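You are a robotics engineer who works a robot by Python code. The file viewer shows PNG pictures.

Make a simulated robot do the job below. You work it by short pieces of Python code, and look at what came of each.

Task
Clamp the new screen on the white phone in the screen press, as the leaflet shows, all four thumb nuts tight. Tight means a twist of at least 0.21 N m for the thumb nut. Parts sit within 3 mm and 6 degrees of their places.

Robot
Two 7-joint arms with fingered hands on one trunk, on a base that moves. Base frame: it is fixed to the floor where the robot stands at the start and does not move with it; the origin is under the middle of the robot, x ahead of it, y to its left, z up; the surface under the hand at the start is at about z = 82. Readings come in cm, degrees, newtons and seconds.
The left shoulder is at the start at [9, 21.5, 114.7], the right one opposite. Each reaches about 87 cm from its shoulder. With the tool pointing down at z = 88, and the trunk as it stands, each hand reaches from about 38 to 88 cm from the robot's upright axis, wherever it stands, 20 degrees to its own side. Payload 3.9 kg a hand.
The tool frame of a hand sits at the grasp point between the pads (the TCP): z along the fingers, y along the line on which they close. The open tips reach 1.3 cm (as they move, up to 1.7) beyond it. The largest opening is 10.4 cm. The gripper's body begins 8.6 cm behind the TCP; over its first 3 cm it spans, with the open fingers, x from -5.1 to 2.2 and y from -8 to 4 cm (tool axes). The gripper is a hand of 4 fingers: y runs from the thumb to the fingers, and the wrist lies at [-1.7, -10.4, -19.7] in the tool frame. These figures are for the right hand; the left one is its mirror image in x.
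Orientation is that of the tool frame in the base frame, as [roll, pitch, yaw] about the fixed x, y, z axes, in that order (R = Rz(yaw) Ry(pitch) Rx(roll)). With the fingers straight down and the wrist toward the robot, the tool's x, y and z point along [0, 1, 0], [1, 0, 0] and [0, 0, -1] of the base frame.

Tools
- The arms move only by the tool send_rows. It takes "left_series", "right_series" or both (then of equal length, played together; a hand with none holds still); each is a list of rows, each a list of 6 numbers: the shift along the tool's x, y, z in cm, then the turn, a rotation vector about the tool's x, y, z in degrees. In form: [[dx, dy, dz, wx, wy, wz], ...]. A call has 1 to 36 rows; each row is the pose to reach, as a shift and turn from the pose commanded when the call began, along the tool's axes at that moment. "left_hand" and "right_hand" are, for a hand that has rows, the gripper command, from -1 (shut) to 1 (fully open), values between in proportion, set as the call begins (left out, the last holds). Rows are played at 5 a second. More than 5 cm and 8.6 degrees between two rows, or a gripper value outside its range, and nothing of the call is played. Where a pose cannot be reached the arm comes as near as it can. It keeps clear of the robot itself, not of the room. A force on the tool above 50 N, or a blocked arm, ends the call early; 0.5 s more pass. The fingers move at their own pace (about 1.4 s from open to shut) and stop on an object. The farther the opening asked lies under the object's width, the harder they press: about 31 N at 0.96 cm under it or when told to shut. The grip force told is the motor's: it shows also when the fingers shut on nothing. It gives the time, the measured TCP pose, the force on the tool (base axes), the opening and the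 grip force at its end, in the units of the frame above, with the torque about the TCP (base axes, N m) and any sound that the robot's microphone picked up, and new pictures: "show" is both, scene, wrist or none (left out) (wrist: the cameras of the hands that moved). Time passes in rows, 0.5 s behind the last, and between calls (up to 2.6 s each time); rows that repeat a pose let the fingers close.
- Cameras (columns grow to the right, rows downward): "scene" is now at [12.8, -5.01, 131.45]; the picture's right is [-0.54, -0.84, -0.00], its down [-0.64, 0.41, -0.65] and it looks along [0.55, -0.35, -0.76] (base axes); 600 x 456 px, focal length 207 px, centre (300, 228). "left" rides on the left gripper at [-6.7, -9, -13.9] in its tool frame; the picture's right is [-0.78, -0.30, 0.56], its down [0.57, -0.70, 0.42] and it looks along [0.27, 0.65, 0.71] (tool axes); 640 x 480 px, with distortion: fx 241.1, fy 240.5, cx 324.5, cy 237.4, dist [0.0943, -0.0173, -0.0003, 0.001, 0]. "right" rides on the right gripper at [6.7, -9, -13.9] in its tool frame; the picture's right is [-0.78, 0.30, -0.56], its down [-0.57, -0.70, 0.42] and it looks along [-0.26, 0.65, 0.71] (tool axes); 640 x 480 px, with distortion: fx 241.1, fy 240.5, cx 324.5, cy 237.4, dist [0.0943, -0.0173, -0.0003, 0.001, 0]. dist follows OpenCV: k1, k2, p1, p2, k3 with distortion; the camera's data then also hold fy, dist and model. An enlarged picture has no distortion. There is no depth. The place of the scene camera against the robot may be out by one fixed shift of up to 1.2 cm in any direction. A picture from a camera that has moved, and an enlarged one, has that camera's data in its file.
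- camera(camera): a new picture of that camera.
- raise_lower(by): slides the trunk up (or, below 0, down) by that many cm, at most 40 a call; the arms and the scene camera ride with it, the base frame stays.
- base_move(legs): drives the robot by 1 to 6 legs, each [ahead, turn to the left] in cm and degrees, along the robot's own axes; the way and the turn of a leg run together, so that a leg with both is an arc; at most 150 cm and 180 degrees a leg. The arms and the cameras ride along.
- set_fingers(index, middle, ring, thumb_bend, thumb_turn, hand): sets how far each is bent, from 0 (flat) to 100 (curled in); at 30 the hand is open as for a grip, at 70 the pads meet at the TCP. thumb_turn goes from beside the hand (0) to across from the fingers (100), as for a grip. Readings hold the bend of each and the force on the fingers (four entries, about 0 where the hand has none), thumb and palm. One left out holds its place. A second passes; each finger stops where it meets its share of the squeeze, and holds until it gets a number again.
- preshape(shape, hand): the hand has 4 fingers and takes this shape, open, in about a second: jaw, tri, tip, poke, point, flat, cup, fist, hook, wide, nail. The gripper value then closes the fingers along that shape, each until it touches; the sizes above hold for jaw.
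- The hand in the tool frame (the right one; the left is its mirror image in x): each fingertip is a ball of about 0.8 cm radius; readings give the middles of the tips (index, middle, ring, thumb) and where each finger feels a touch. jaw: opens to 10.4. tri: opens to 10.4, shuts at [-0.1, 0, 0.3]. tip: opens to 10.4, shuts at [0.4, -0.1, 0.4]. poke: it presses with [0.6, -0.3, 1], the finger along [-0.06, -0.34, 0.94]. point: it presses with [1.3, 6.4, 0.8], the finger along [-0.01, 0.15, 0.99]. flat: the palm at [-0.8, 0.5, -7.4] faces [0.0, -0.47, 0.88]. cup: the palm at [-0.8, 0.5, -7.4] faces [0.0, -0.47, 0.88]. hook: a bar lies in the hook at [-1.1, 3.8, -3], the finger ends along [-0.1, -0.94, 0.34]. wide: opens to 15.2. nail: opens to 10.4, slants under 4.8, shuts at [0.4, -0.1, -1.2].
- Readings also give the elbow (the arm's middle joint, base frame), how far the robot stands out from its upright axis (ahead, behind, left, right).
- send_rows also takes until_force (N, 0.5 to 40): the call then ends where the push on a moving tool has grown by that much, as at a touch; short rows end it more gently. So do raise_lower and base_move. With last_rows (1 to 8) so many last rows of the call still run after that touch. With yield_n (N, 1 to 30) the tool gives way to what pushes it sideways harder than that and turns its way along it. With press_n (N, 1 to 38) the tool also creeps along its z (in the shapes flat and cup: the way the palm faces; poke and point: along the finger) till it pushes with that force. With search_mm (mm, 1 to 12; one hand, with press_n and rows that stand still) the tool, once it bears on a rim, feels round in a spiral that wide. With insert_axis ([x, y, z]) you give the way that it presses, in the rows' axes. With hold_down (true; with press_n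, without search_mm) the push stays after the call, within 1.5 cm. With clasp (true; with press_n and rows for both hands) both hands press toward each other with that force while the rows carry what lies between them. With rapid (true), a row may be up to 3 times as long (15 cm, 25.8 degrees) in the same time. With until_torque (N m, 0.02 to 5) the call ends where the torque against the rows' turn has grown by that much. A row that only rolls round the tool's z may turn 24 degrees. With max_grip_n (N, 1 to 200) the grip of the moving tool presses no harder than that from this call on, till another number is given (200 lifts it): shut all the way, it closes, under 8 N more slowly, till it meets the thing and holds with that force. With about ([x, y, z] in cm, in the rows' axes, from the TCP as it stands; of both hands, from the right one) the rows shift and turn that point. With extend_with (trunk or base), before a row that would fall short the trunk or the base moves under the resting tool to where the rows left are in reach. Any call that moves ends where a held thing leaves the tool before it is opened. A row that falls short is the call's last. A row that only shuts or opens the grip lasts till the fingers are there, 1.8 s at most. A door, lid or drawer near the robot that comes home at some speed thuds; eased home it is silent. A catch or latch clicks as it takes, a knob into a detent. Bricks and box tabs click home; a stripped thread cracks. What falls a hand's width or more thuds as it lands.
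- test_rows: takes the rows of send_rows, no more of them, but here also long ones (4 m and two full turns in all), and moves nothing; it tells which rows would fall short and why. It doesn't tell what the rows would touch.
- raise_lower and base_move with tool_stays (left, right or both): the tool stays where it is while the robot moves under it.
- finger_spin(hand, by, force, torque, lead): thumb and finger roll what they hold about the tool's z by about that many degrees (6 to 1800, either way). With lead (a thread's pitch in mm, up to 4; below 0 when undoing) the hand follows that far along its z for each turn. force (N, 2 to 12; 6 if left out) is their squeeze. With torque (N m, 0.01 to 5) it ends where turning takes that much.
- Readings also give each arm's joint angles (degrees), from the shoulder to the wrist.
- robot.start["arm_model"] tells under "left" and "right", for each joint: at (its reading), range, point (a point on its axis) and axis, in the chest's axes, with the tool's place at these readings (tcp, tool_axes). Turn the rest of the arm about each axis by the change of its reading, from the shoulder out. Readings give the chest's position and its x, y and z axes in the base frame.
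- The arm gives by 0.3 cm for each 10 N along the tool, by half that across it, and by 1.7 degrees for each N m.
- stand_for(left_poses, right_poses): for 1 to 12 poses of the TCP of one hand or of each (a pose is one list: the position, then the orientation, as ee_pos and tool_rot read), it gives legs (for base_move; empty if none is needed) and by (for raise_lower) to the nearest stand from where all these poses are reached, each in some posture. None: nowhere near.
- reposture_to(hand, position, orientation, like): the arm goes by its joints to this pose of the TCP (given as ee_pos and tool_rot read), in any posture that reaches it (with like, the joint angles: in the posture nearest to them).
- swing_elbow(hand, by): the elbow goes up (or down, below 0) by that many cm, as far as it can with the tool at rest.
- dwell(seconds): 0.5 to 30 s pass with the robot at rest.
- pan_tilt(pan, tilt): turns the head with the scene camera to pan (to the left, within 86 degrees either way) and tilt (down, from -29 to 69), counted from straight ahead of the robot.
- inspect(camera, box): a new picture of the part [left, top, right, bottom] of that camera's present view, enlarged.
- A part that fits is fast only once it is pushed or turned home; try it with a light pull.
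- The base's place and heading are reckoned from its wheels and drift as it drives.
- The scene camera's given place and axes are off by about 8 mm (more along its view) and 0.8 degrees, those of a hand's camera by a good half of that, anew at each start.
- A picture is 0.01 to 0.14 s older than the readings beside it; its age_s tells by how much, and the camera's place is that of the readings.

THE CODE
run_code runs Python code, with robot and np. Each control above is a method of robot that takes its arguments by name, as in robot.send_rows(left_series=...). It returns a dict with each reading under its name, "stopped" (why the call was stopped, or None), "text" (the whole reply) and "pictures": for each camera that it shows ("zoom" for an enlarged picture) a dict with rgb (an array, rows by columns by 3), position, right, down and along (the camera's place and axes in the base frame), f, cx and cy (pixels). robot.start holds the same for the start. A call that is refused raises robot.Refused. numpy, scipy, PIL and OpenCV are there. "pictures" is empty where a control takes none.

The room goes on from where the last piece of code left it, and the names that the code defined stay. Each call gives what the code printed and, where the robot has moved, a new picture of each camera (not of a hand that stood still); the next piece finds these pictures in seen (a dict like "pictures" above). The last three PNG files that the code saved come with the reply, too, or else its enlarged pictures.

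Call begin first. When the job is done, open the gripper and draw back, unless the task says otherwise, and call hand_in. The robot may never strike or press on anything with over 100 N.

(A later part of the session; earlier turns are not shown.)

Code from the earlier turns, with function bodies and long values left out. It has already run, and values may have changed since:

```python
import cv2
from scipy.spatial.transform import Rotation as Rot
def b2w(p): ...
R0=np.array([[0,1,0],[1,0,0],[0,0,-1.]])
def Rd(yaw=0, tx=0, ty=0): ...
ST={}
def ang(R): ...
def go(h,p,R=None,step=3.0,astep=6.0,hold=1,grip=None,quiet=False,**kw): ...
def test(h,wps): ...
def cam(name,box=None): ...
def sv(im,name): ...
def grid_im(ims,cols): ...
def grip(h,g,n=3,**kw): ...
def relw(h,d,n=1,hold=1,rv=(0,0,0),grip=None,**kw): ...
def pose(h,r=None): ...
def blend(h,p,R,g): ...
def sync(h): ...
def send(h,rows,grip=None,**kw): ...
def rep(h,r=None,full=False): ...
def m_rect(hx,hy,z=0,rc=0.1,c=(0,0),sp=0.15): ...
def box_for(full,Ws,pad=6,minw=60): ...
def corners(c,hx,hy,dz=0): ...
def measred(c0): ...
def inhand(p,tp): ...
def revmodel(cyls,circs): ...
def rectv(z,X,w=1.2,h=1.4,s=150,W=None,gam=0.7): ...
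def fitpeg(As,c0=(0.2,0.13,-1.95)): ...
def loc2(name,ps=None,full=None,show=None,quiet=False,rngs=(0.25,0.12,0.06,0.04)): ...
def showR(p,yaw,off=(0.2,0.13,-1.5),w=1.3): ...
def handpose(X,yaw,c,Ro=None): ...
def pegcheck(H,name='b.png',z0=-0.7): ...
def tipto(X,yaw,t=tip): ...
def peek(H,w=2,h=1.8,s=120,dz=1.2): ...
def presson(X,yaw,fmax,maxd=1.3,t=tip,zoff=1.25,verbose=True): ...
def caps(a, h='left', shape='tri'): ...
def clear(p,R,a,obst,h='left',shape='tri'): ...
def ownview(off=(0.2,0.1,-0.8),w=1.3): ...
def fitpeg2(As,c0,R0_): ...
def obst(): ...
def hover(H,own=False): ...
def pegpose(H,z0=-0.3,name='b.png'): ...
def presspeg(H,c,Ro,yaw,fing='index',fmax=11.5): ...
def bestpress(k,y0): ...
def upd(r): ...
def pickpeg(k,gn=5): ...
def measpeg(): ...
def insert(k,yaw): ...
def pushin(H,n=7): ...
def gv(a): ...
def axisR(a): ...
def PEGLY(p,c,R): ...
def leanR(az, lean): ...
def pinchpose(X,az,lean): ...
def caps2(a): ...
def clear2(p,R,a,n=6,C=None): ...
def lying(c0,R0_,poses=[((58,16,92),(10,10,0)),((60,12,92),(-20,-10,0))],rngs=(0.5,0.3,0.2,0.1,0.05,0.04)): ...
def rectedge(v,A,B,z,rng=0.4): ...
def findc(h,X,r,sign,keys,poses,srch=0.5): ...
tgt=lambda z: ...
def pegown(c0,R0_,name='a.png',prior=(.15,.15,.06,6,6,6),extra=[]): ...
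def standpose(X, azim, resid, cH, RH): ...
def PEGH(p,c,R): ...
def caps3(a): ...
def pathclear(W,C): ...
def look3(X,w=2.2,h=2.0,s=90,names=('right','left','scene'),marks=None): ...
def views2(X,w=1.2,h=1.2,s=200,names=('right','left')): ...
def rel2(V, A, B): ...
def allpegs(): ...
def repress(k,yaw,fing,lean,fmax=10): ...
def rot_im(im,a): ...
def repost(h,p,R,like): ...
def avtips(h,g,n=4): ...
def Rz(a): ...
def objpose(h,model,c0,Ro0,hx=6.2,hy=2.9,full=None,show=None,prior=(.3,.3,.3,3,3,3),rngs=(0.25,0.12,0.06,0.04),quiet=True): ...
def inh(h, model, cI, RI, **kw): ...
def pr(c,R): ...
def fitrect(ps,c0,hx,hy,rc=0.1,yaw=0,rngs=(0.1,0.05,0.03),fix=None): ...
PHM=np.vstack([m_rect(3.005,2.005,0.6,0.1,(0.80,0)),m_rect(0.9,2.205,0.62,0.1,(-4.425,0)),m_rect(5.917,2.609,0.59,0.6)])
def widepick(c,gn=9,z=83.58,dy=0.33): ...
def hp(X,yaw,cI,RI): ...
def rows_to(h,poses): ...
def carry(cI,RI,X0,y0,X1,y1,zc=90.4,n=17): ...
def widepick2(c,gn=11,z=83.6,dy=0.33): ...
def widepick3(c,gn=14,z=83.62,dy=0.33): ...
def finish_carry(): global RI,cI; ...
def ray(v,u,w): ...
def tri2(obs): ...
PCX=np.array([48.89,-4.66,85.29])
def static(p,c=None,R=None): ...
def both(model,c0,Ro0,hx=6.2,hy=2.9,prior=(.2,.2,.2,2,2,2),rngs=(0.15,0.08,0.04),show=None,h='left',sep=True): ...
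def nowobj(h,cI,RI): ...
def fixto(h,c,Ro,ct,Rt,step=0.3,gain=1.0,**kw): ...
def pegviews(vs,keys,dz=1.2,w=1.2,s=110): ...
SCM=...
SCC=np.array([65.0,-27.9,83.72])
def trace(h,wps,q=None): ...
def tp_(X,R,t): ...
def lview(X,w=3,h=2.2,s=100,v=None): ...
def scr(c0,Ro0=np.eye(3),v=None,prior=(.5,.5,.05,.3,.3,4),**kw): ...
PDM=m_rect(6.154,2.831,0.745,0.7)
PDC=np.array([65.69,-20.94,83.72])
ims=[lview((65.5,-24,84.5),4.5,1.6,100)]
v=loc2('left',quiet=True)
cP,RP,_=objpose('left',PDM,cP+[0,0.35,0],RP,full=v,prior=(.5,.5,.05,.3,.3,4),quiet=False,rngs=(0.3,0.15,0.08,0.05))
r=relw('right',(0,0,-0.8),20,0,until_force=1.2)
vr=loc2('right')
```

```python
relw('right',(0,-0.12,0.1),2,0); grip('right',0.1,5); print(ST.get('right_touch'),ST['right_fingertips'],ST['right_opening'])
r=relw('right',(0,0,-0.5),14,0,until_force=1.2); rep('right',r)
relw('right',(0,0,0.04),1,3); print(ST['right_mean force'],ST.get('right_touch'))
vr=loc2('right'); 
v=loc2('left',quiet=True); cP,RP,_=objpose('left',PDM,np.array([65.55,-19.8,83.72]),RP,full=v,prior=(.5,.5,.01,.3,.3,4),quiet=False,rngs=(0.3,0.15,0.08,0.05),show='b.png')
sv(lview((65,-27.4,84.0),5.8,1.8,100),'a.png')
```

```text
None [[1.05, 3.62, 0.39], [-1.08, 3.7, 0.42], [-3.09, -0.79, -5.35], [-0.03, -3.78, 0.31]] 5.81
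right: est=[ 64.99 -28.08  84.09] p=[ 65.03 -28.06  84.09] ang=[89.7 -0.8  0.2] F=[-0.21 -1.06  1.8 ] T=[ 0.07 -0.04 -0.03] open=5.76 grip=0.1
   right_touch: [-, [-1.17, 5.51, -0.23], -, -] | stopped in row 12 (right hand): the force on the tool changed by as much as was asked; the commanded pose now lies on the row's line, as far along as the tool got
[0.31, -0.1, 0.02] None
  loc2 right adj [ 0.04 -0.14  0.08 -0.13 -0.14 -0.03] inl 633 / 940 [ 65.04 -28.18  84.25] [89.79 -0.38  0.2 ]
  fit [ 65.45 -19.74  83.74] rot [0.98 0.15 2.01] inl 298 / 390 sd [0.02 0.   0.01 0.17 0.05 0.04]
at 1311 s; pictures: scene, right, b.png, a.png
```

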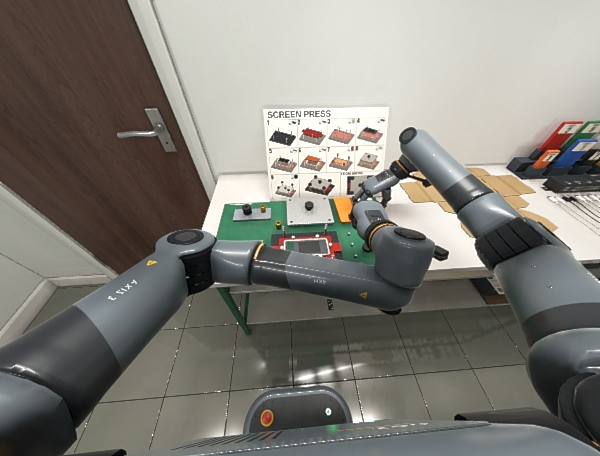

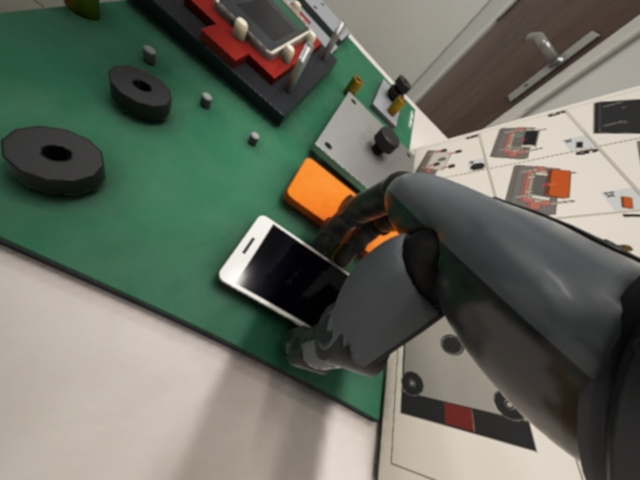

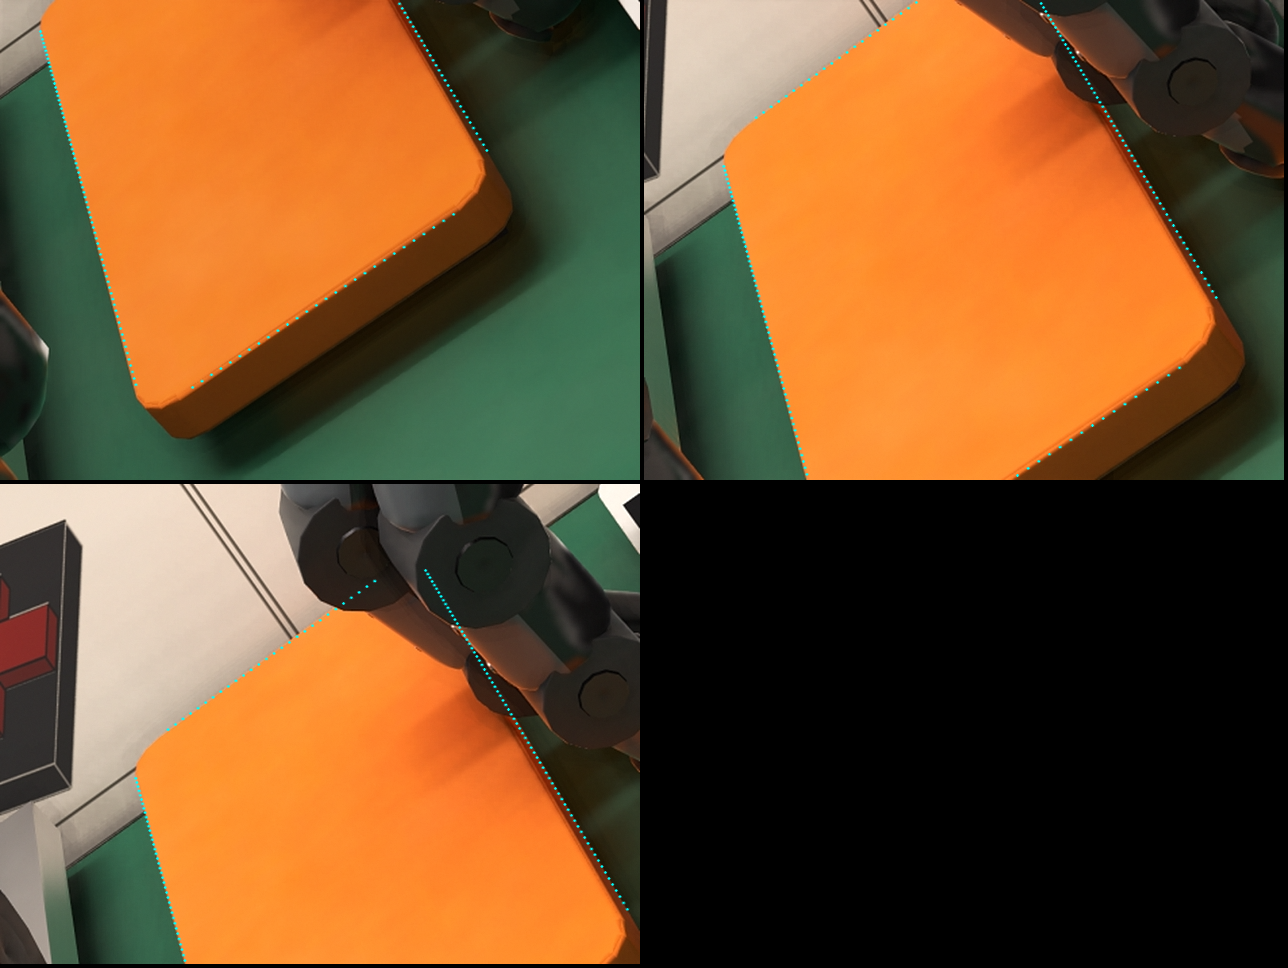

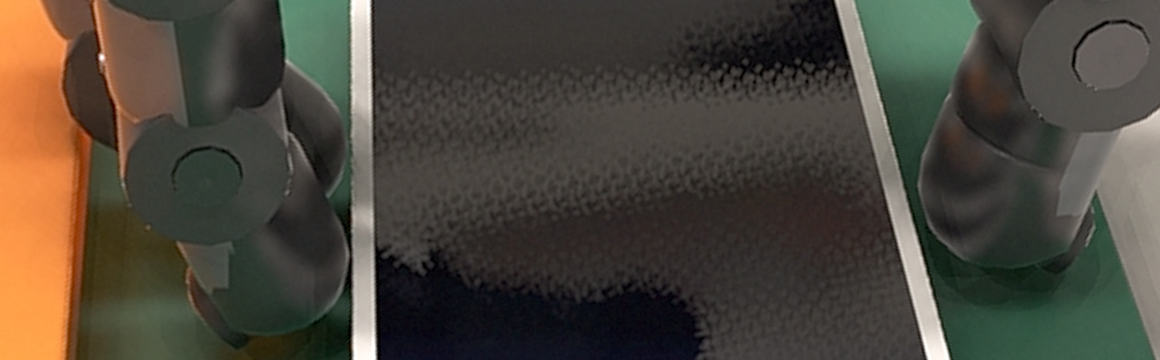

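```python
blend('right',*vr['true'],0.6)
r=grip('right',-1,10,max_grip_n=7); rep('right',r,True)
im0=lview((65,-27.9,84.0),5.5,1.5,100)
v=loc2('left',quiet=True); c,Ro=scr(SCC,v=v,rngs=(0.1,0.06,0.04),prior=(.2,.2,.1,2,2,2))
r=relw('right',(0,0,0.5),6,2); rep('right',r)
for i in range(4):
    c,Ro=scr(c+[0,0,0.5*(i==0)],Ro,v=loc2('left',quiet=True),rngs=(0.1,0.06,0.04),prior=(.05,.2,.2,2,2,2)); upd(robot.dwell(seconds=2.5)); print(ST.get('right_touch'),ST['right_finger forces'],ST['right_mean force'])
sv(np.vstack([im0,lview((65,-27.9,84.0),5.5,1.5,100)]),'a.png')
```

```text
right: est=[ 65.02 -28.14  84.21] p=[ 64.95 -28.12  84.22] ang=[89.8 -0.7  0.2] F=[-0.2 -0.3  0.7] T=[ 0.01  0.01 -0.01] open=5.07 grip=6.8
   q=[54.3, 45.5, -32.4, 56.9, 96.7, -89.2, -77.1] elbow=[ 31.49 -37.73 104.62] chestz=112.94
   ff=[3.5, 3.2, 0.0, 0.1, 6.8, 0.0] bend=[50.0, 50.0, 100.0, 51.0, 100.0] tips=[[1.01, 3.35, 0.4], [-1.09, 3.35, 0.37], [-3.01, -0.44, -6.36], [0.07, -3.4, 0.21]]
   left_mean force: [-0.12, 0.07, -0.16] | right_mean force: [-0.01, -0.1, -0.08] | right_touch: [[1.02, 2.76, 0.36], [-1.12, 2.8, 0.39], -, [-0.01, -2.7, 0.31]]
  fit [ 64.87 -27.83  83.74] rot [ 0.07  0.02 -0.01] inl 592 / 658 sd [0.02 0.   0.01 0.09 0.03 0.03]
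right: est=[ 65.02 -28.13  84.7 ] p=[ 65.03 -28.09  84.55] ang=[89.8 -0.7  0.2] F=[ 0.   0.  -0.7] T=[0.04 0.02 0.  ] open=5.07 grip=6.6
   left_mean force: [-0.16, -0.3, 0.06] | right_mean force: [-0.27, 0.24, -0.19] | right_touch: [[0.94, 2.82, 0.38], [-1.12, 2.75, 0.42], -, [0.08, -2.8, 0.38]]
  fit [ 64.94 -27.77  84.19] rot [ 0.25 -0.58 -0.13] inl 495 / 581 sd [0.02 0.   0.01 0.14 0.04 0.03]
[[0.95, 2.75, 0.43], [-1.11, 2.72, 0.37], None, [0.02, -2.81, 0.43]] [3.3, 3.3, 0.0, 0.0, 6.6, 0.0] [-0.05, 0.12, -0.14]
  fit [ 64.99 -27.77  84.15] rot [-0.16 -0.69 -0.1 ] inl 478 / 574 sd [0.02 0.   0.01 0.13 0.04 0.03]
[[0.92, 2.8, 0.37], [-1.09, 2.77, 0.37], None, [0.08, -2.81, 0.31]] [3.3, 3.4, 0.1, 0.0, 6.6, 0.0] [0.04, -0.01, -0.25]
  fit [ 65.   -27.77  84.14] rot [-0.18 -0.79 -0.09] inl 471 / 588 sd [0.02 0.   0.01 0.13 0.04 0.03]
[[1.09, 2.73, 0.45], [-1.12, 2.71, 0.42], None, [-0.07, -2.78, 0.4]] [3.4, 3.1, 0.0, 0.0, 6.3, 0.1] [0.05, 0.07, -0.14]
  fit [ 64.95 -27.81  84.17] rot [ 0.52 -0.85  0.84] inl 416 / 507 sd [0.02 0.   0.01 0.14 0.04 0.04]
[[1.05, 2.65, 0.45], [-1.06, 2.67, 0.39], None, [0.02, -2.82, 0.42]] [3.3, 3.0, 0.0, 0.1, 6.3, 0.0] [-0.1, -0.09, -0.6]
at 1325 s; pictures: scene, right, a.png
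```

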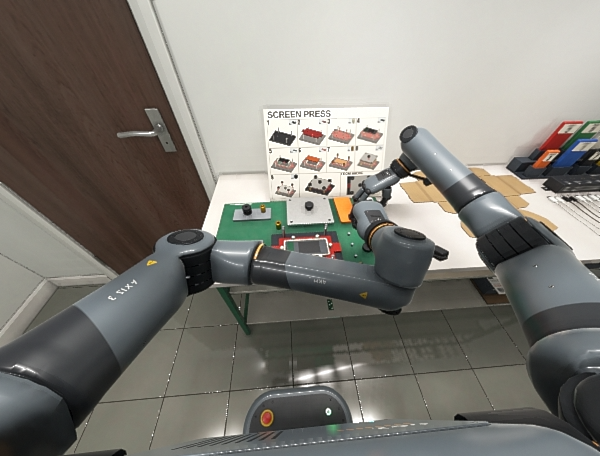

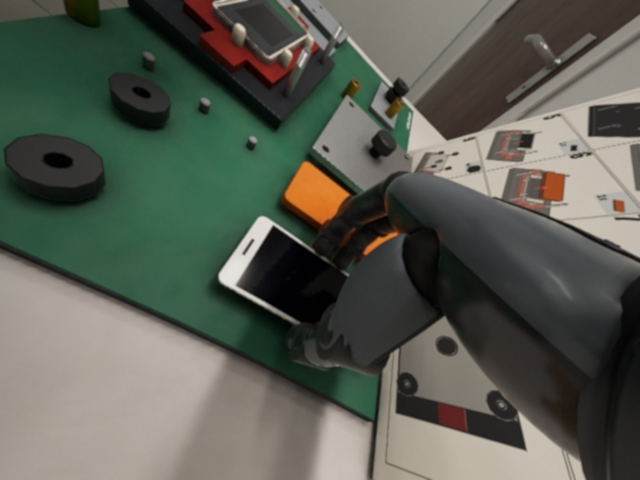

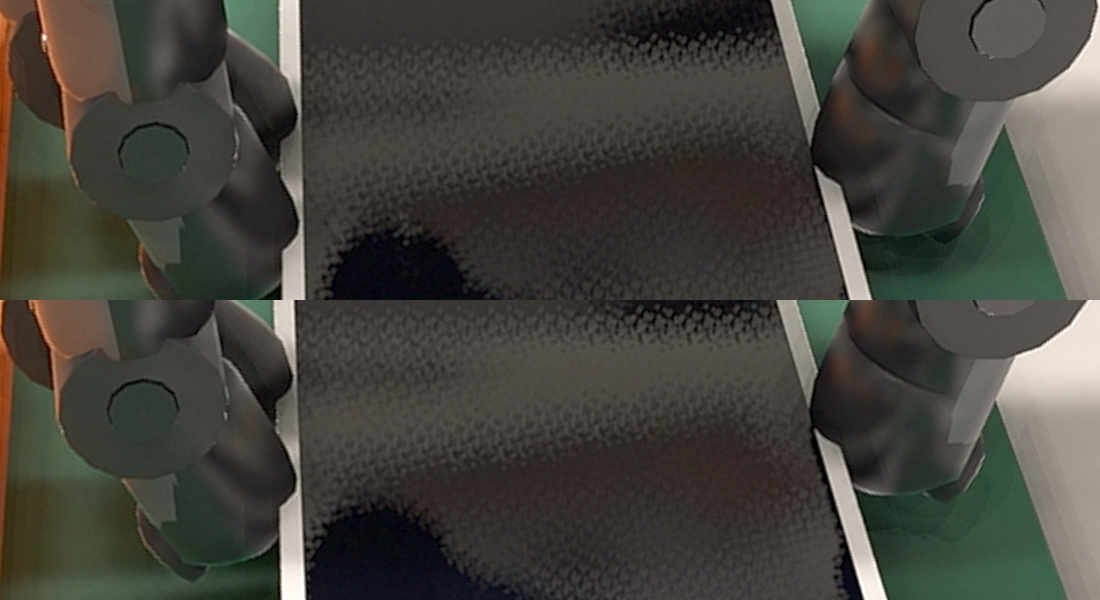

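```python
fr=cam('right'); p,R=pose('right')
bx=[box_for(fr,corners(np.array(X),0.9,0.9,0.5),pad=0,minw=30) for X in[(59.5,-30.2,84.2),(59.5,-25.4,84.2),(63,-25.2,84.2)]]
S_=[]; TT=[]
for i in range(3):
    S_.append([cam('right',b)['rgb'] for b in bx])
    for j in range(6):
        upd(robot.dwell(seconds=1)); TT.append([ST['right_touch'][k][2] for k in(0,1,3)])
S_.append([cam('right',b)['rgb'] for b in bx])
print(np.array(TT).reshape(3,6,3).mean(1))
for k in range(3):
    g0=cv2.cvtColor(S_[0][k],cv2.COLOR_RGB2GRAY).astype(np.float32)
    print([np.round(cv2.phaseCorrelate(g0,cv2.cvtColor(s[k],cv2.COLOR_RGB2GRAY).astype(np.float32),cv2.createHanningWindow(g0.shape[::-1],cv2.CV_32F))[0],1) for s in S_[1:]])
sv(grid_im([cv2.resize(np.dstack([S_[0][k][...,1],S_[-1][k][...,1],S_[-1][k][...,1]]),(400,300)) for k in range(3)],3),'a.png')
```

```text
[[0.49 0.5  1.11]
 [0.5  0.48 1.11]
 [0.48 0.51 1.09]]
[array([-81.8,  66.2]), array([-82.2,  70. ]), array([-82.2,  70.1])]
[array([-32.4,  41.8]), array([-31.6,  44.5]), array([-31.6,  44.6])]
[array([-24.,  65.]), array([-24.3,  65.9]), array([-24.2,  65.9])]
at 1343 s; pictures: scene, right, a.png
```

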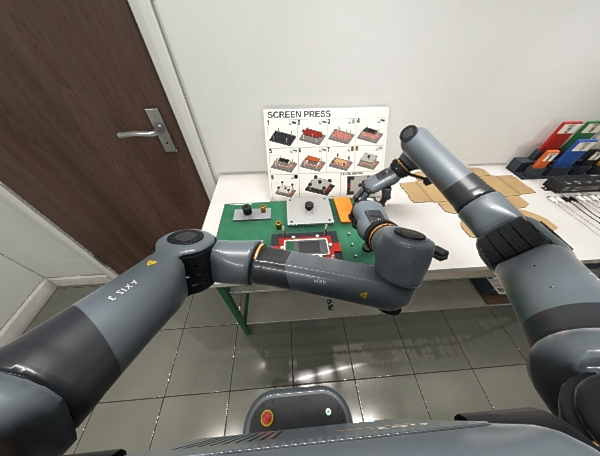

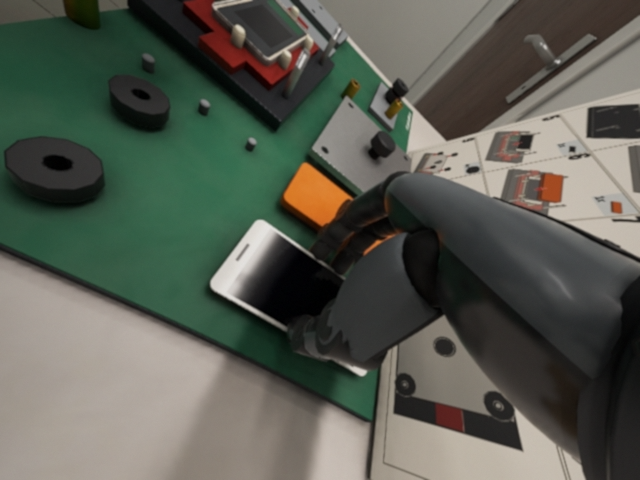

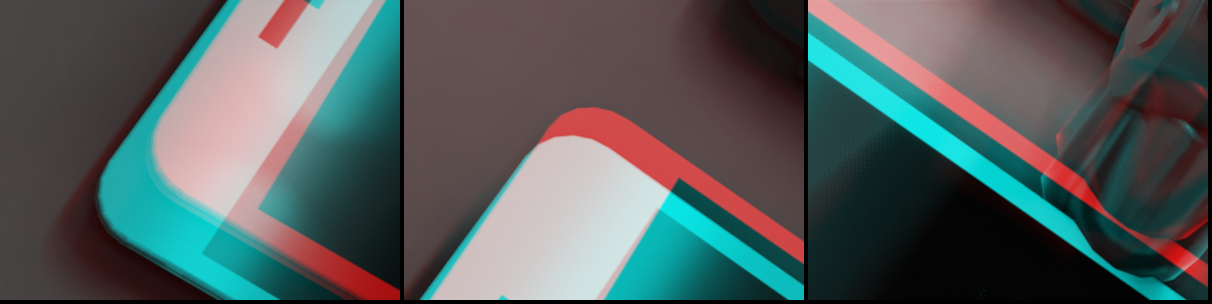

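```python
rep('right',None,True); print(ST.get('right_touch'))
im0=lview((65,-27.9,84.0),5.5,1.8,100); im1=lview((59,-28.2,83.8),3.8,1.2,145)
grip('right',-1,3,max_grip_n=2); r=grip('right',0.16,6); print(ST.get('right_touch'))
relw('right',(0,0,1.5),4,1)
v=loc2('left',quiet=True); c,Ro=scr(SCC+[-0.1,-0.3,0],v=v,rngs=(0.1,0.06,0.04))
sv(grid_im([im0,im1[:, :1100],lview((65,-27.9,84.0),5.5,1.8,100)],1),'a.png')
```

```text
right: est=[ 65.02 -28.13  84.7 ] p=[ 64.94 -27.99  84.78] ang=[89.8 -0.4  0.1] F=[0.36 0.69 2.9 ] T=[-0.05  0.02  0.01] open=4.06 grip=6.9
   q=[54.5, 45.8, -32.2, 57.7, 96.8, -89.5, -76.4] elbow=[ 31.39 -37.98 104.92] chestz=112.94
   ff=[3.2, 2.7, 0.0, 0.0, 6.8, 0.0] bend=[54.0, 54.0, 100.0, 55.0, 100.0] tips=[[0.84, 2.95, 0.35], [-1.05, 2.96, 0.45], [-2.95, -0.33, -6.31], [0.09, -2.96, 0.32]]
[[0.86, 2.29, 0.5], [-1.12, 2.36, 0.52], None, [-0.31, -3.04, 1.1]]
None
  fit [ 64.79 -28.14  83.76] rot [ 0.    0.01 -0.85] inl 613 / 647 sd [0.02 0.   0.01 0.09 0.03 0.03]
at 1348 s; pictures: scene, right, a.png
```

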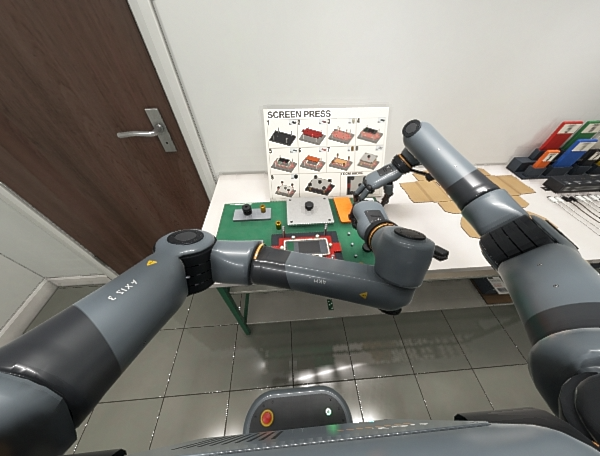

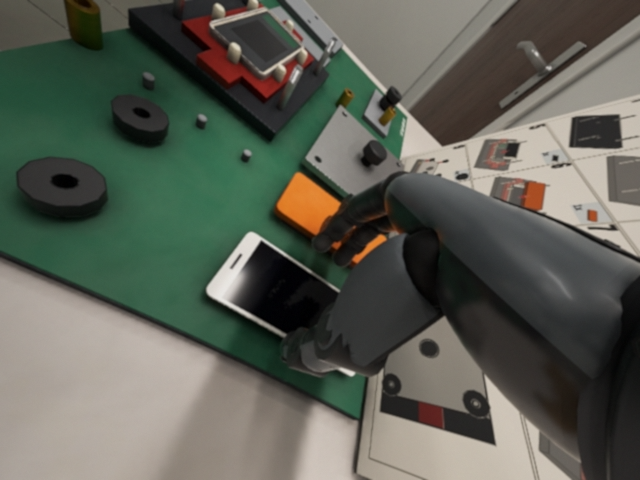

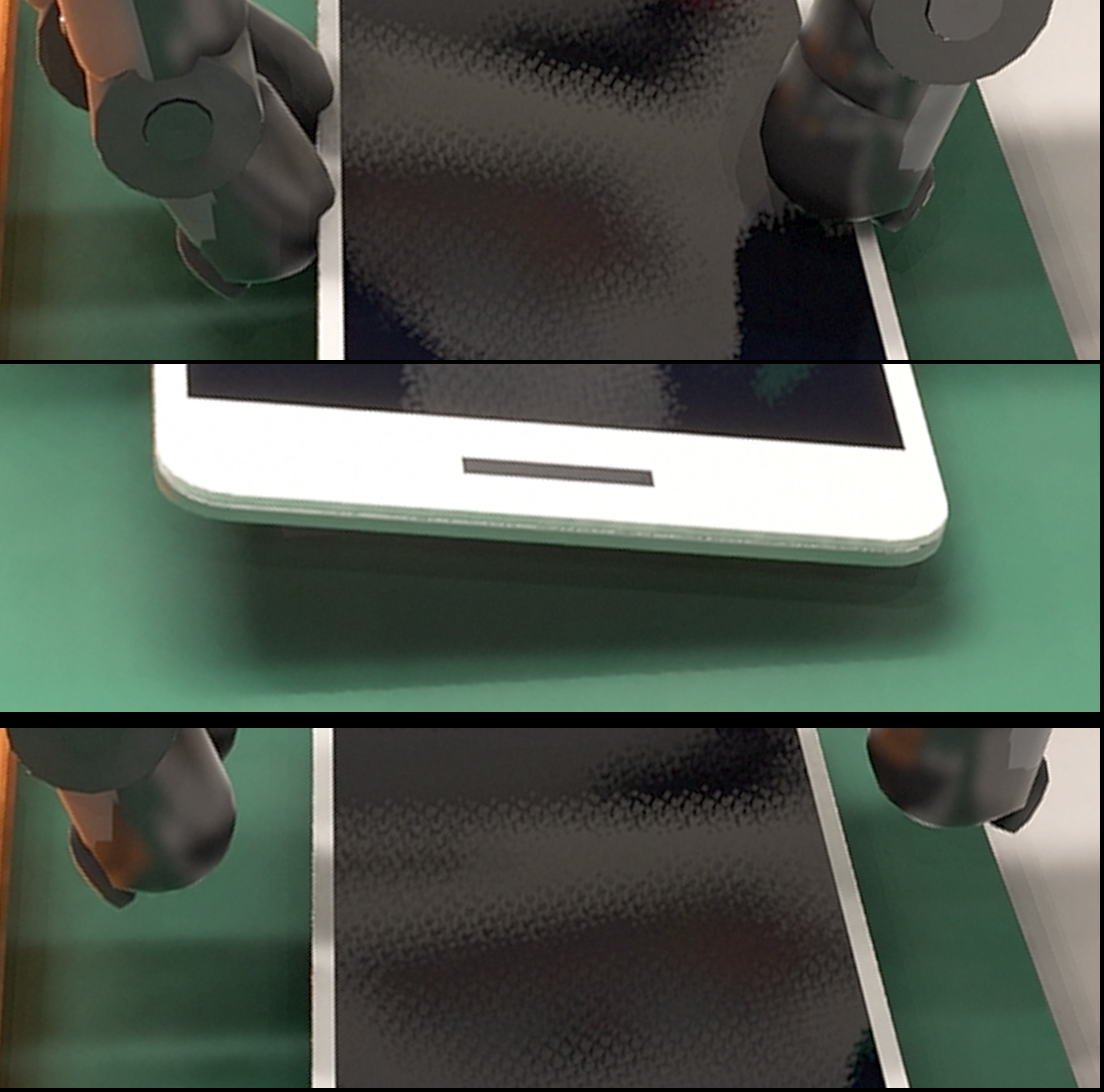

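```python
def scrR(c0,Ro0,prior=(.3,.3,.05,.3,.3,3)):
    vr=loc2('right',quiet=True); c,Ro,_=objpose('right',SCM,np.array(c0,float),Ro0,full=vr,prior=prior,rngs=(0.1,0.06,0.04)); return c,Ro,vr
def screenpick(c,Ro,gn=4.5,tx=-1.7):
    yw=float(Rot.from_matrix(Ro).as_rotvec(degrees=True)[2]); R=Rd(90+yw,tx)
    go('right',(c[0],c[1],85.6),R,quiet=True,step=1,grip=0.12,hold=3)
    c,Ro,vr=scrR(c,Ro); blend('right',*vr['true'],0.8); print('  screen',c,'hand',vr['true'][0],ang(vr['true'][1]))
    go('right',(c[0],c[1],84.55),R,quiet=True,step=0.3,until_force=1.5)
    r=relw('right',(0,0,-0.6),15,0,until_force=1.2); print('  touch',pose('right')[0],ST.get('right_touch'))
    for i in range(3):
        grip('right',None,3); f=ST['right_mean force']; print('   ',f,ST.get('right_touch'))
        if f[2]>0.9: break
        relw('right',(0,0,-0.04),1,0)
    r=grip('right',-1,8,max_grip_n=gn); print('  grip',ST['clock'],ST.get('right_touch'),ST['right_finger forces'],ST['right_mean force'],ST['right_fingertips'])
    p,R=pose('right'); A=R@R0.T; return A.T@(c-p),A.T@Ro
def watch(n,dt=2.5):
    global cS,RS
    for i in range(n):
        TT=[]
        for j in range(int(dt*2)):
            upd(robot.dwell(seconds=0.5)); T=ST.get('right_touch'); TT.append([T[k][2] if T and T[k] else np.nan for k in(0,1,3)])
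        cS,RS=inh('right',SCM,cS,RS,rngs=(0.1,0.06,0.04),prior=(.1,.1,.1,1.5,1.5,1.5)); t=np.mean(TT,0); print(ST['clock'],t,ST['right_finger forces'][4],end=''); pr(cS,Rz(90)@RS)
        if not(t[2]<0.5): break
cS,RS=screenpick(c+[0.12,0,0],Ro); pr(cS,Rz(90)@RS)
relw('right',(0,0,0.45),5,0); watch(9)
sv(lview((65,-27.9,84.0),5.5,1.8,100),'a.png')
relw('right',(0,0,-0.35),3,0); grip('right',0.14,5); relw('right',(0,0,1.4),4,1)
v=loc2('left',quiet=True); c,Ro=scr(c,Ro,v=v,rngs=(0.1,0.06,0.04))
```

```text
screen [ 64.96 -28.19  83.78] hand [ 64.85 -28.03  85.66] [89.26 -1.78 -0.01]
  touch [ 64.97 -28.19  84.08] [None, None, None, [0.34, -4.14, 1.3]]
    [-0.1, -0.2, 0.45] [None, None, None, [0.4, -4.3, 1.25]]
    [-0.13, 0.11, 0.43] [None, None, None, [0.37, -4.07, 1.12]]
    [0.24, -0.38, 0.5] [None, None, None, [0.31, -3.92, 1.12]]
  grip 1357.8 [[1.07, 2.52, 0.46], [-1.03, 2.54, 0.35], None, [0.09, -3.5, 0.69]] [1.6, 1.6, 0.0, 0.0, 5.8, 0.0] [-0.35, -0.85, 2.43] [[1.04, 3.21, 0.44], [-1.05, 3.19, 0.44], [-3.01, -0.45, -6.15], [0.02, -3.72, 0.3]]
    [-0.   -0.01 -0.22] [-1.75 -0.18  0.07]
1361.7 [0.4  0.43 0.33] 4.2    [-0.04 -0.   -0.3 ] [-2.29 -1.65 -0.29]
1364.2 [0.44 0.43 0.3 ] 4.1    [-0.04 -0.   -0.3 ] [-2.24 -1.64 -0.31]
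1366.8 [0.42 0.45 0.3 ] 4.2    [ 0.02 -0.04 -0.31] [-3.13  0.39  0.88]
1369.3 [0.41 0.41 0.29] 4.1    [-0.06 -0.01 -0.18] [-5.44 -0.21 -0.02]
1371.9 [0.4  0.41 0.28] 3.9    [-0.1  -0.   -0.18] [-6.01  0.62 -0.18]
1374.4 [0.41 0.4  0.3 ] 4.3    [-0.11  0.01 -0.27] [-6.06  0.47 -0.48]
1377.0 [0.44 0.38 0.24] 4.3    [-0.1   0.01 -0.28] [-6.05  0.43 -0.46]
1379.5 [0.4  0.45 0.33] 4.6    [-0.12 -0.05 -0.27] [-5.97  0.24  0.47]
1382.1 [0.39 0.39 0.33] 4.9    [-0.1   0.   -0.29] [-5.74  0.36 -0.39]
  fit [ 64.87 -28.14  83.76] rot [ 0.05  0.04 -0.7 ] inl 619 / 650 sd [0.02 0.   0.01 0.09 0.03 0.03]
at 1386 s; pictures: scene, right, a.png
```

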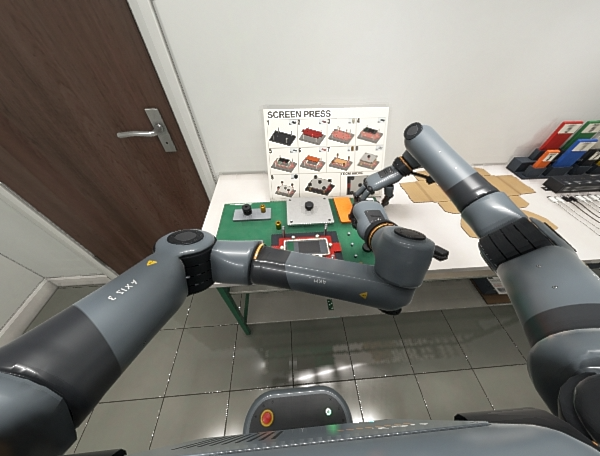

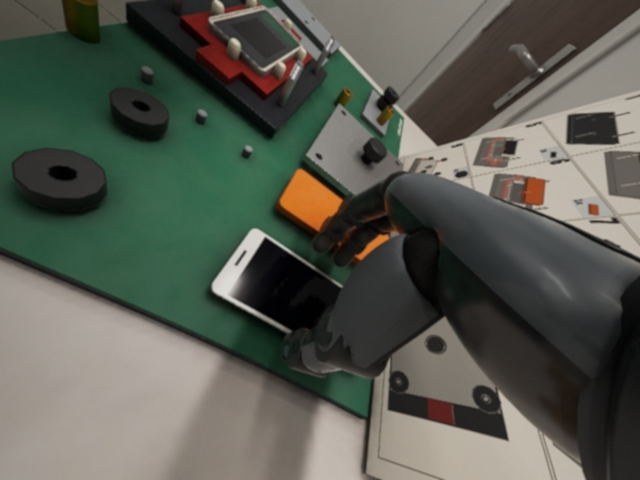

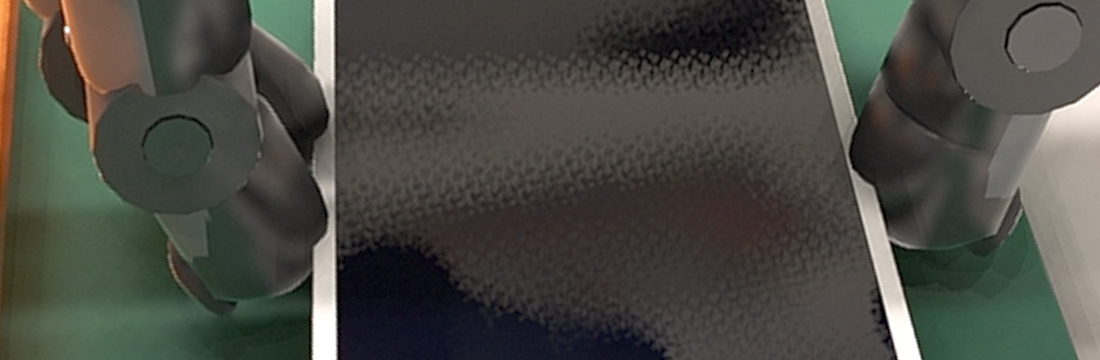

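```python
cSc,RSc=c,Ro
go('left',(50,-5,98),Rd(-20,-15,0),quiet=True)
OBS_L2=((55,12,93),Rd(-90,-15,0)); print(test('left',[((53,8,97),Rd(-60,-15,0)),OBS_L2]).split('\n')[0])
go('left',(53,8,97),Rd(-60,-15,0),quiet=True); go('left',*OBS_L2,quiet=True); rep('left',None,True)
print(test('right',[((65,-28,92),Rd(90)),((56,-16,93),Rd(45)),((48.9,-4.66,93),Rd(0)),((48.9,-4.66,86.5),Rd(0))]).split('\n')[0])
v=loc2('left'); PHC,PHR,_=objpose('left',PHM,PCX,Rz(-90),full=v,prior=(.1,.1,.02,.2,.2,1),rngs=(0.1,0.06,0.04)); pr(PHC-PCX,Rz(90)@PHR)
```

```text
every row is in reach
left: est=[55.   12.02 92.98] p=[55.01 12.06 92.94] ang=[-90.13 -15.     0.2 ] F=[-0.35 -0.47 -0.1 ] T=[0.01 0.02 0.03] open=0.0 grip=4.8
   q=[51.1, 65.3, -42.5, 101.8, 121.3, -64.3, -54.3] elbow=[ 26.43  44.87 108.57] chestz=112.62
   ff=[0.0, 0.0, 0.1, 0.0, 0.0, 0.0] bend=[70.0, 72.0, 100.0, 70.0, 100.0] tips=[[-0.74, 0.43, 0.42], [1.11, 0.16, 0.33], [3.03, -0.44, -6.36], [0.07, -0.68, 0.38]]
every row is in reach
  loc2 left adj [-0.06  0.01 -0.02 -0.    0.13  0.05] inl 1607 / 2108 [54.89 12.08 92.99] [-90.15 -14.89  -0.02]
    [-0.04 -0.09 -0.01] [-0.04 -0.04 -0.03]
at 1391 s; pictures: scene, left, 3986_zoom.png, 3987_zoom.png, 3988_zoom.png
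```

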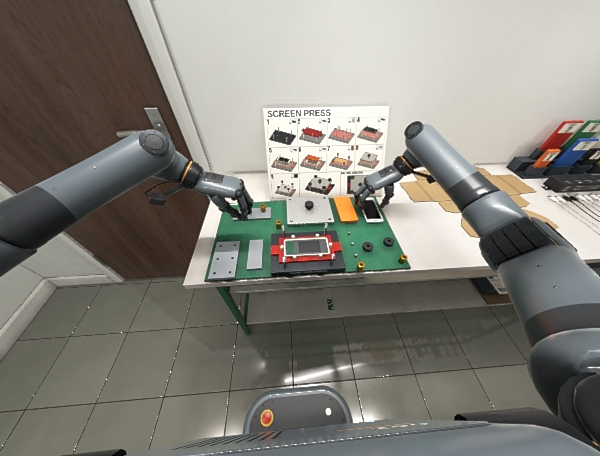

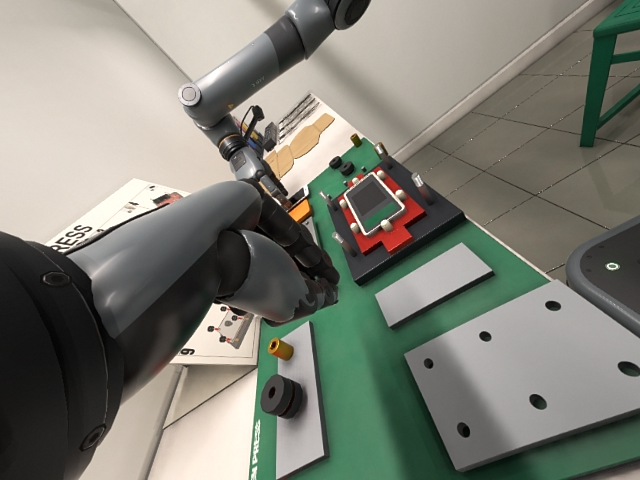

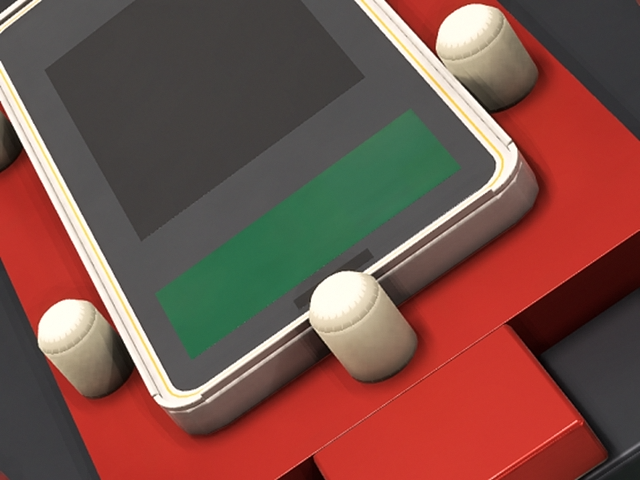

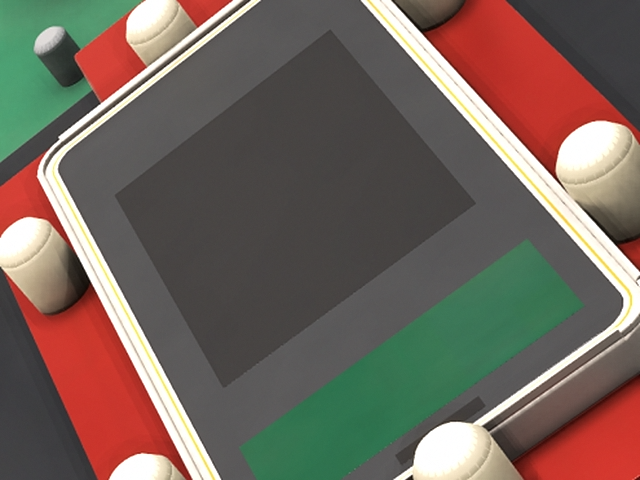

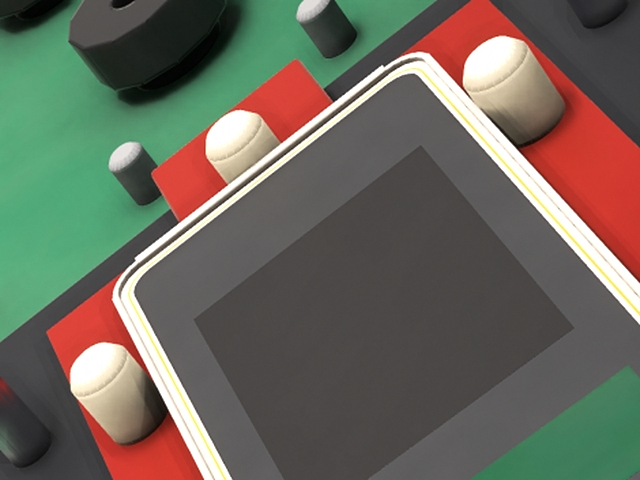

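```python
OBS_L2=((55.5,9,95),Rd(-90,-3,0)); go('left',*OBS_L2,quiet=True)
v=loc2('left'); c1,R1,_=objpose('left',PHM,PCX,Rz(-90),full=v,prior=(.1,.1,.01,.1,.1,1),rngs=(0.1,0.06,0.04)); pr(c1-PCX,Rz(90)@R1)
cS,RS=screenpick(cSc+[0.1,0,0],RSc); pr(cS,Rz(90)@RS)
relw('right',(0,0,0.45),5,0); TT=[]
for j in range(4):
    upd(robot.dwell(seconds=0.5)); T=ST.get('right_touch'); TT.append([T[k][2] if T and T[k] else np.nan for k in(0,1,3)])
t=np.mean(TT,0); print(t,ST['right_finger forces'],ST['right_touch'])
ok=t[2]<0.37 and t[0]<0.48 and t[1]<0.48
if ok:
    cS=np.array([-0.03,cS[1],-0.42]); 
    RS=Rot.from_euler('y',1.0,degrees=True).as_matrix()@Rz(float(Rot.from_matrix(RS).as_rotvec(degrees=True)[2]))
    X0=nowobj('right',cS,RS)[0]; X1=PCX+[-0.03,-0.04,2.3]; P=[]
    for s in(0.1,0.3,0.55,0.8): P.append(hp(np.r_[X0[:2],X0[2]+s*(91.3-X0[2])],-0.7,cS,RS))
    for i in range(1,19):
        u=i/18; s=0.5*u+0.5*(0.5-0.5*np.cos(np.pi*u)); P.append(hp(np.r_[X0[:2]+s*(X1[:2]-X0[:2]),91.3],-0.7-89.3*s,cS,RS))
    for z in(90.6,89.6,88.6,88.0,87.6): P.append(hp(np.r_[X1[:2],z],-90,cS,RS))
    r=send('right',rows_to('right',P)); rep('right',r)
    c,Ro,vs,Z_=both(SCM,*nowobj('right',cS,RS),h='right',rngs=(0.1,0.06,0.04),show='a.png',prior=(.15,.15,.15,1.5,1.5,1.5)); print(nowobj('right',cS,RS)[0]-PCX)
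else:
    relw('right',(0,0,-0.35),3,0); grip('right',0.14,5); relw('right',(0,0,1.4),4,1)
```

```text
loc2 left adj [-0.05 -0.11  0.13  0.09  0.16  0.01] inl 1574 / 1982 [55.5   9.01 95.06] [-90.09  -3.24  -0.39]
    [-0.04 -0.07 -0.01] [ 0.    0.01 -0.  ]
  screen [ 65.04 -28.19  83.78] hand [ 65.01 -28.18  85.67] [89.26 -1.71 -0.49]
  touch [ 65.04 -28.19  84.15] [None, None, None, [0.43, -4.24, 1.19]]
    [-0.14, -0.5, 1.01] [None, None, None, [0.34, -4.35, 1.14]]
  grip 1400.1 [[0.96, 2.6, 0.42], [-1.13, 2.64, 0.42], None, [0.08, -3.27, 0.57]] [1.6, 1.7, 0.0, 0.0, 5.0, 0.0] [-0.42, -0.54, 1.23] [[1.01, 3.33, 0.44], [-1.06, 3.31, 0.43], [-3.01, -0.55, -6.15], [0.01, -3.61, 0.3]]
    [-0.01 -0.   -0.37] [-1.78 -0.12  0.19]
[0.49 0.38 0.31] [2.0, 2.3, 0.0, 0.0, 4.4, 0.0] [[0.92, 2.7, 0.52], [-1.1, 2.69, 0.38], None, [-0.01, -2.89, 0.26]]
at 1407 s; pictures: scene, left, 4004_zoom.png, 4005_zoom.png, 4006_zoom.png
```

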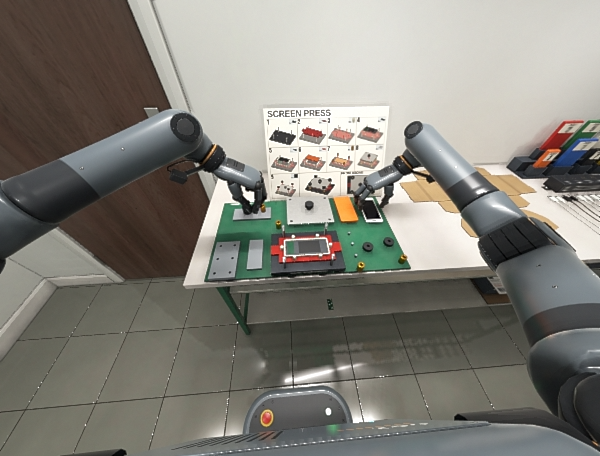

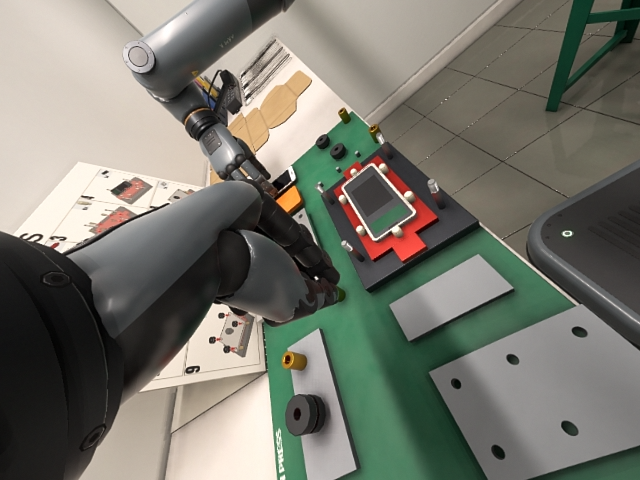

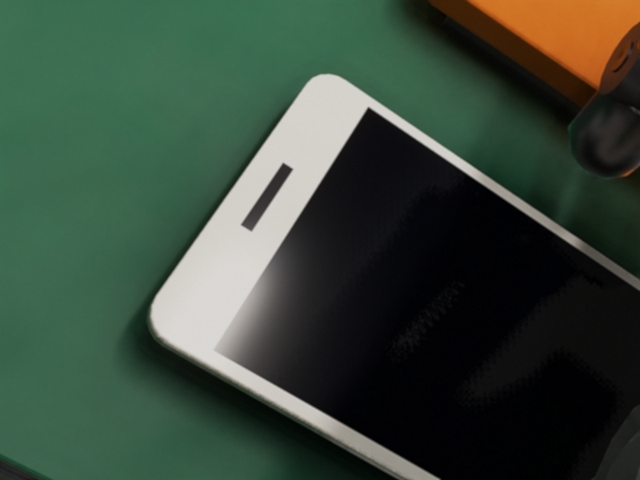

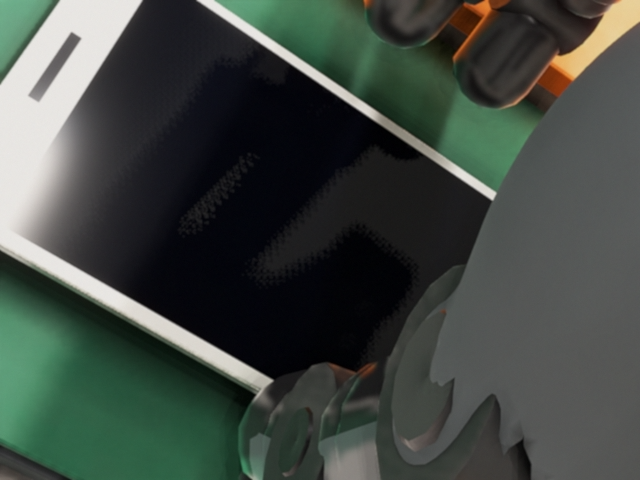

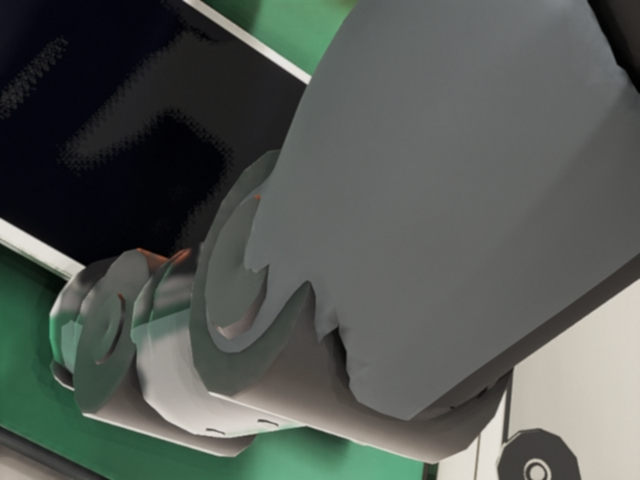

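```python
def screenpick(c,Ro,gn=4.5,tx=-1.4,extra=0.11):
    yw=float(Rot.from_matrix(Ro).as_rotvec(degrees=True)[2]); R=Rd(90+yw,tx)
    go('right',(c[0],c[1],85.6),R,quiet=True,step=1,grip=0.12,hold=3)
    c,Ro,vr=scrR(c,Ro,prior=(.3,.3,.02,.2,.2,1)); blend('right',*vr['true'],0.8); print('  screen',c,Rot.from_matrix(Ro).as_rotvec(degrees=True),'hand',vr['true'][0],ang(vr['true'][1]))
    go('right',(c[0],c[1],84.55),R,quiet=True,step=0.3,until_force=1.5)
    r=relw('right',(0,0,-0.6),15,0,until_force=1.2); print('  touch',pose('right')[0],ST.get('right_touch'))
    relw('right',(0,0,-extra),2,3); print('   ',ST['right_mean force'],ST.get('right_touch'))
    r=grip('right',-1,8,max_grip_n=gn); print('  grip',ST['clock'],ST.get('right_touch'),ST['right_finger forces'],ST['right_mean force'],ST['right_fingertips'])
    p,R=pose('right'); A=R@R0.T; return A.T@(c-p),A.T@Ro
def screencarry():
    global cS,RS,c,Ro,vs,Z_
    cS=np.array([-0.03,cS[1],-0.40]); 
    RS=Rot.from_euler('y',1.0,degrees=True).as_matrix()@Rz(float(Rot.from_matrix(RS).as_rotvec(degrees=True)[2]))
    X0=nowobj('right',cS,RS)[0]; X1=PCX+[-0.03,-0.04,2.3]; P=[]
    for s in(0.1,0.3,0.55,0.8): P.append(hp(np.r_[X0[:2],X0[2]+s*(91.3-X0[2])],-0.7,cS,RS))
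    for i in range(1,19):
        u=i/18; s=0.5*u+0.5*(0.5-0.5*np.cos(np.pi*u)); P.append(hp(np.r_[X0[:2]+s*(X1[:2]-X0[:2]),91.3],-0.7-89.3*s,cS,RS))
    for z in(90.6,89.6,88.6,88.0,87.6): P.append(hp(np.r_[X1[:2],z],-90,cS,RS))
    r=send('right',rows_to('right',P)); rep('right',r)
    c,Ro,vs,Z_=both(SCM,*nowobj('right',cS,RS),h='right',rngs=(0.1,0.06,0.04),show='a.png',prior=(.15,.15,.15,1.5,1.5,1.5)); print(nowobj('right',cS,RS)[0]-PCX)
cS,RS=screenpick(np.array([65.04,-28.19,83.74]),RSc); pr(cS,Rz(90)@RS)
relw('right',(0,0,0.55),5,0); TT=[]
for j in range(6):
    upd(robot.dwell(seconds=0.5)); T=ST.get('right_touch'); TT.append([T[k][2] if T and T[k] else np.nan for k in(0,1,3)])
t=np.mean(TT,0); print(t,ST['right_finger forces'],ST['right_touch'],ST['right_fingertips'])
print(RS, nowobj('right',cS,RS))
ok=t[2]<0.36 and t[0]<0.46 and t[1]<0.46
if ok: screencarry()
else:
    relw('right',(0,0,-0.4),3,0); grip('right',0.14,5); relw('right',(0,0,1.4),4,1)
```

```text
screen [ 65.02 -28.19  83.74] [ 0.11  0.05 -0.84] hand [ 65.07 -28.19  85.65] [89.27 -1.27  0.04]
  touch [ 65.02 -28.2   84.18] [None, None, None, [0.41, -4.29, 1.22]]
    [0.49, 0.14, 1.97] [None, None, None, [0.39, -4.27, 1.25]]
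  grip 1415.6 [[0.98, 2.54, 0.4], [-1.09, 2.42, 0.4], None, [0.17, -3.45, 0.59]] [1.8, 2.3, 0.0, 0.0, 5.9, 0.1] [0.2, -0.64, 2.31] [[1.01, 3.17, 0.34], [-1.08, 3.13, 0.39], [-3.01, -0.62, -6.18], [0.0, -3.71, 0.22]]
    [-0.01 -0.01 -0.34] [-1.28 -0.14 -0.05]
[0.4  0.41 0.31] [2.2, 2.4, 0.0, 0.0, 4.8, 0.0] [[1.0, 2.54, 0.36], [-1.13, 2.52, 0.38], None, [0.0, -2.98, 0.36]] [[1.03, 3.16, 0.42], [-1.08, 3.13, 0.39], [-3.04, -0.47, -6.21], [-0.04, -3.7, 0.35]]
[[-0.    1.    0.02]
 [-1.   -0.    0.  ]
 [ 0.   -0.02  1.  ]] (array([ 65.02, -28.19,  84.29]), array([[ 1.  ,  0.01,  0.  ],
       [-0.01,  1.  , -0.  ],
       [-0.  ,  0.  ,  1.  ]]))
right: est=[48.8  -4.73 87.95] p=[48.68 -4.79 87.88] ang=[ 0.4 -0.9 -0.1] F=[ 0.29  0.34 -0.8 ] T=[ 0.02  0.04 -0.02] open=5.05 grip=4.1
   right_touch: [[0.98, 2.55, 0.45], [-1.09, 2.54, 0.33], -, [-0.09, -2.97, 0.28]]
   L    [-0.17  0.31  2.6 ] [-0.23  0.34  0.16]
   R    [-0.05 -0.18  2.19] [ 0.63 -0.23  0.37]
   both    [-0.1  -0.19  2.14] [-0.47 -0.77 -0.13]
[-0.26 -0.11  2.18]
at 1426 s; pictures: scene, right, a.png
```

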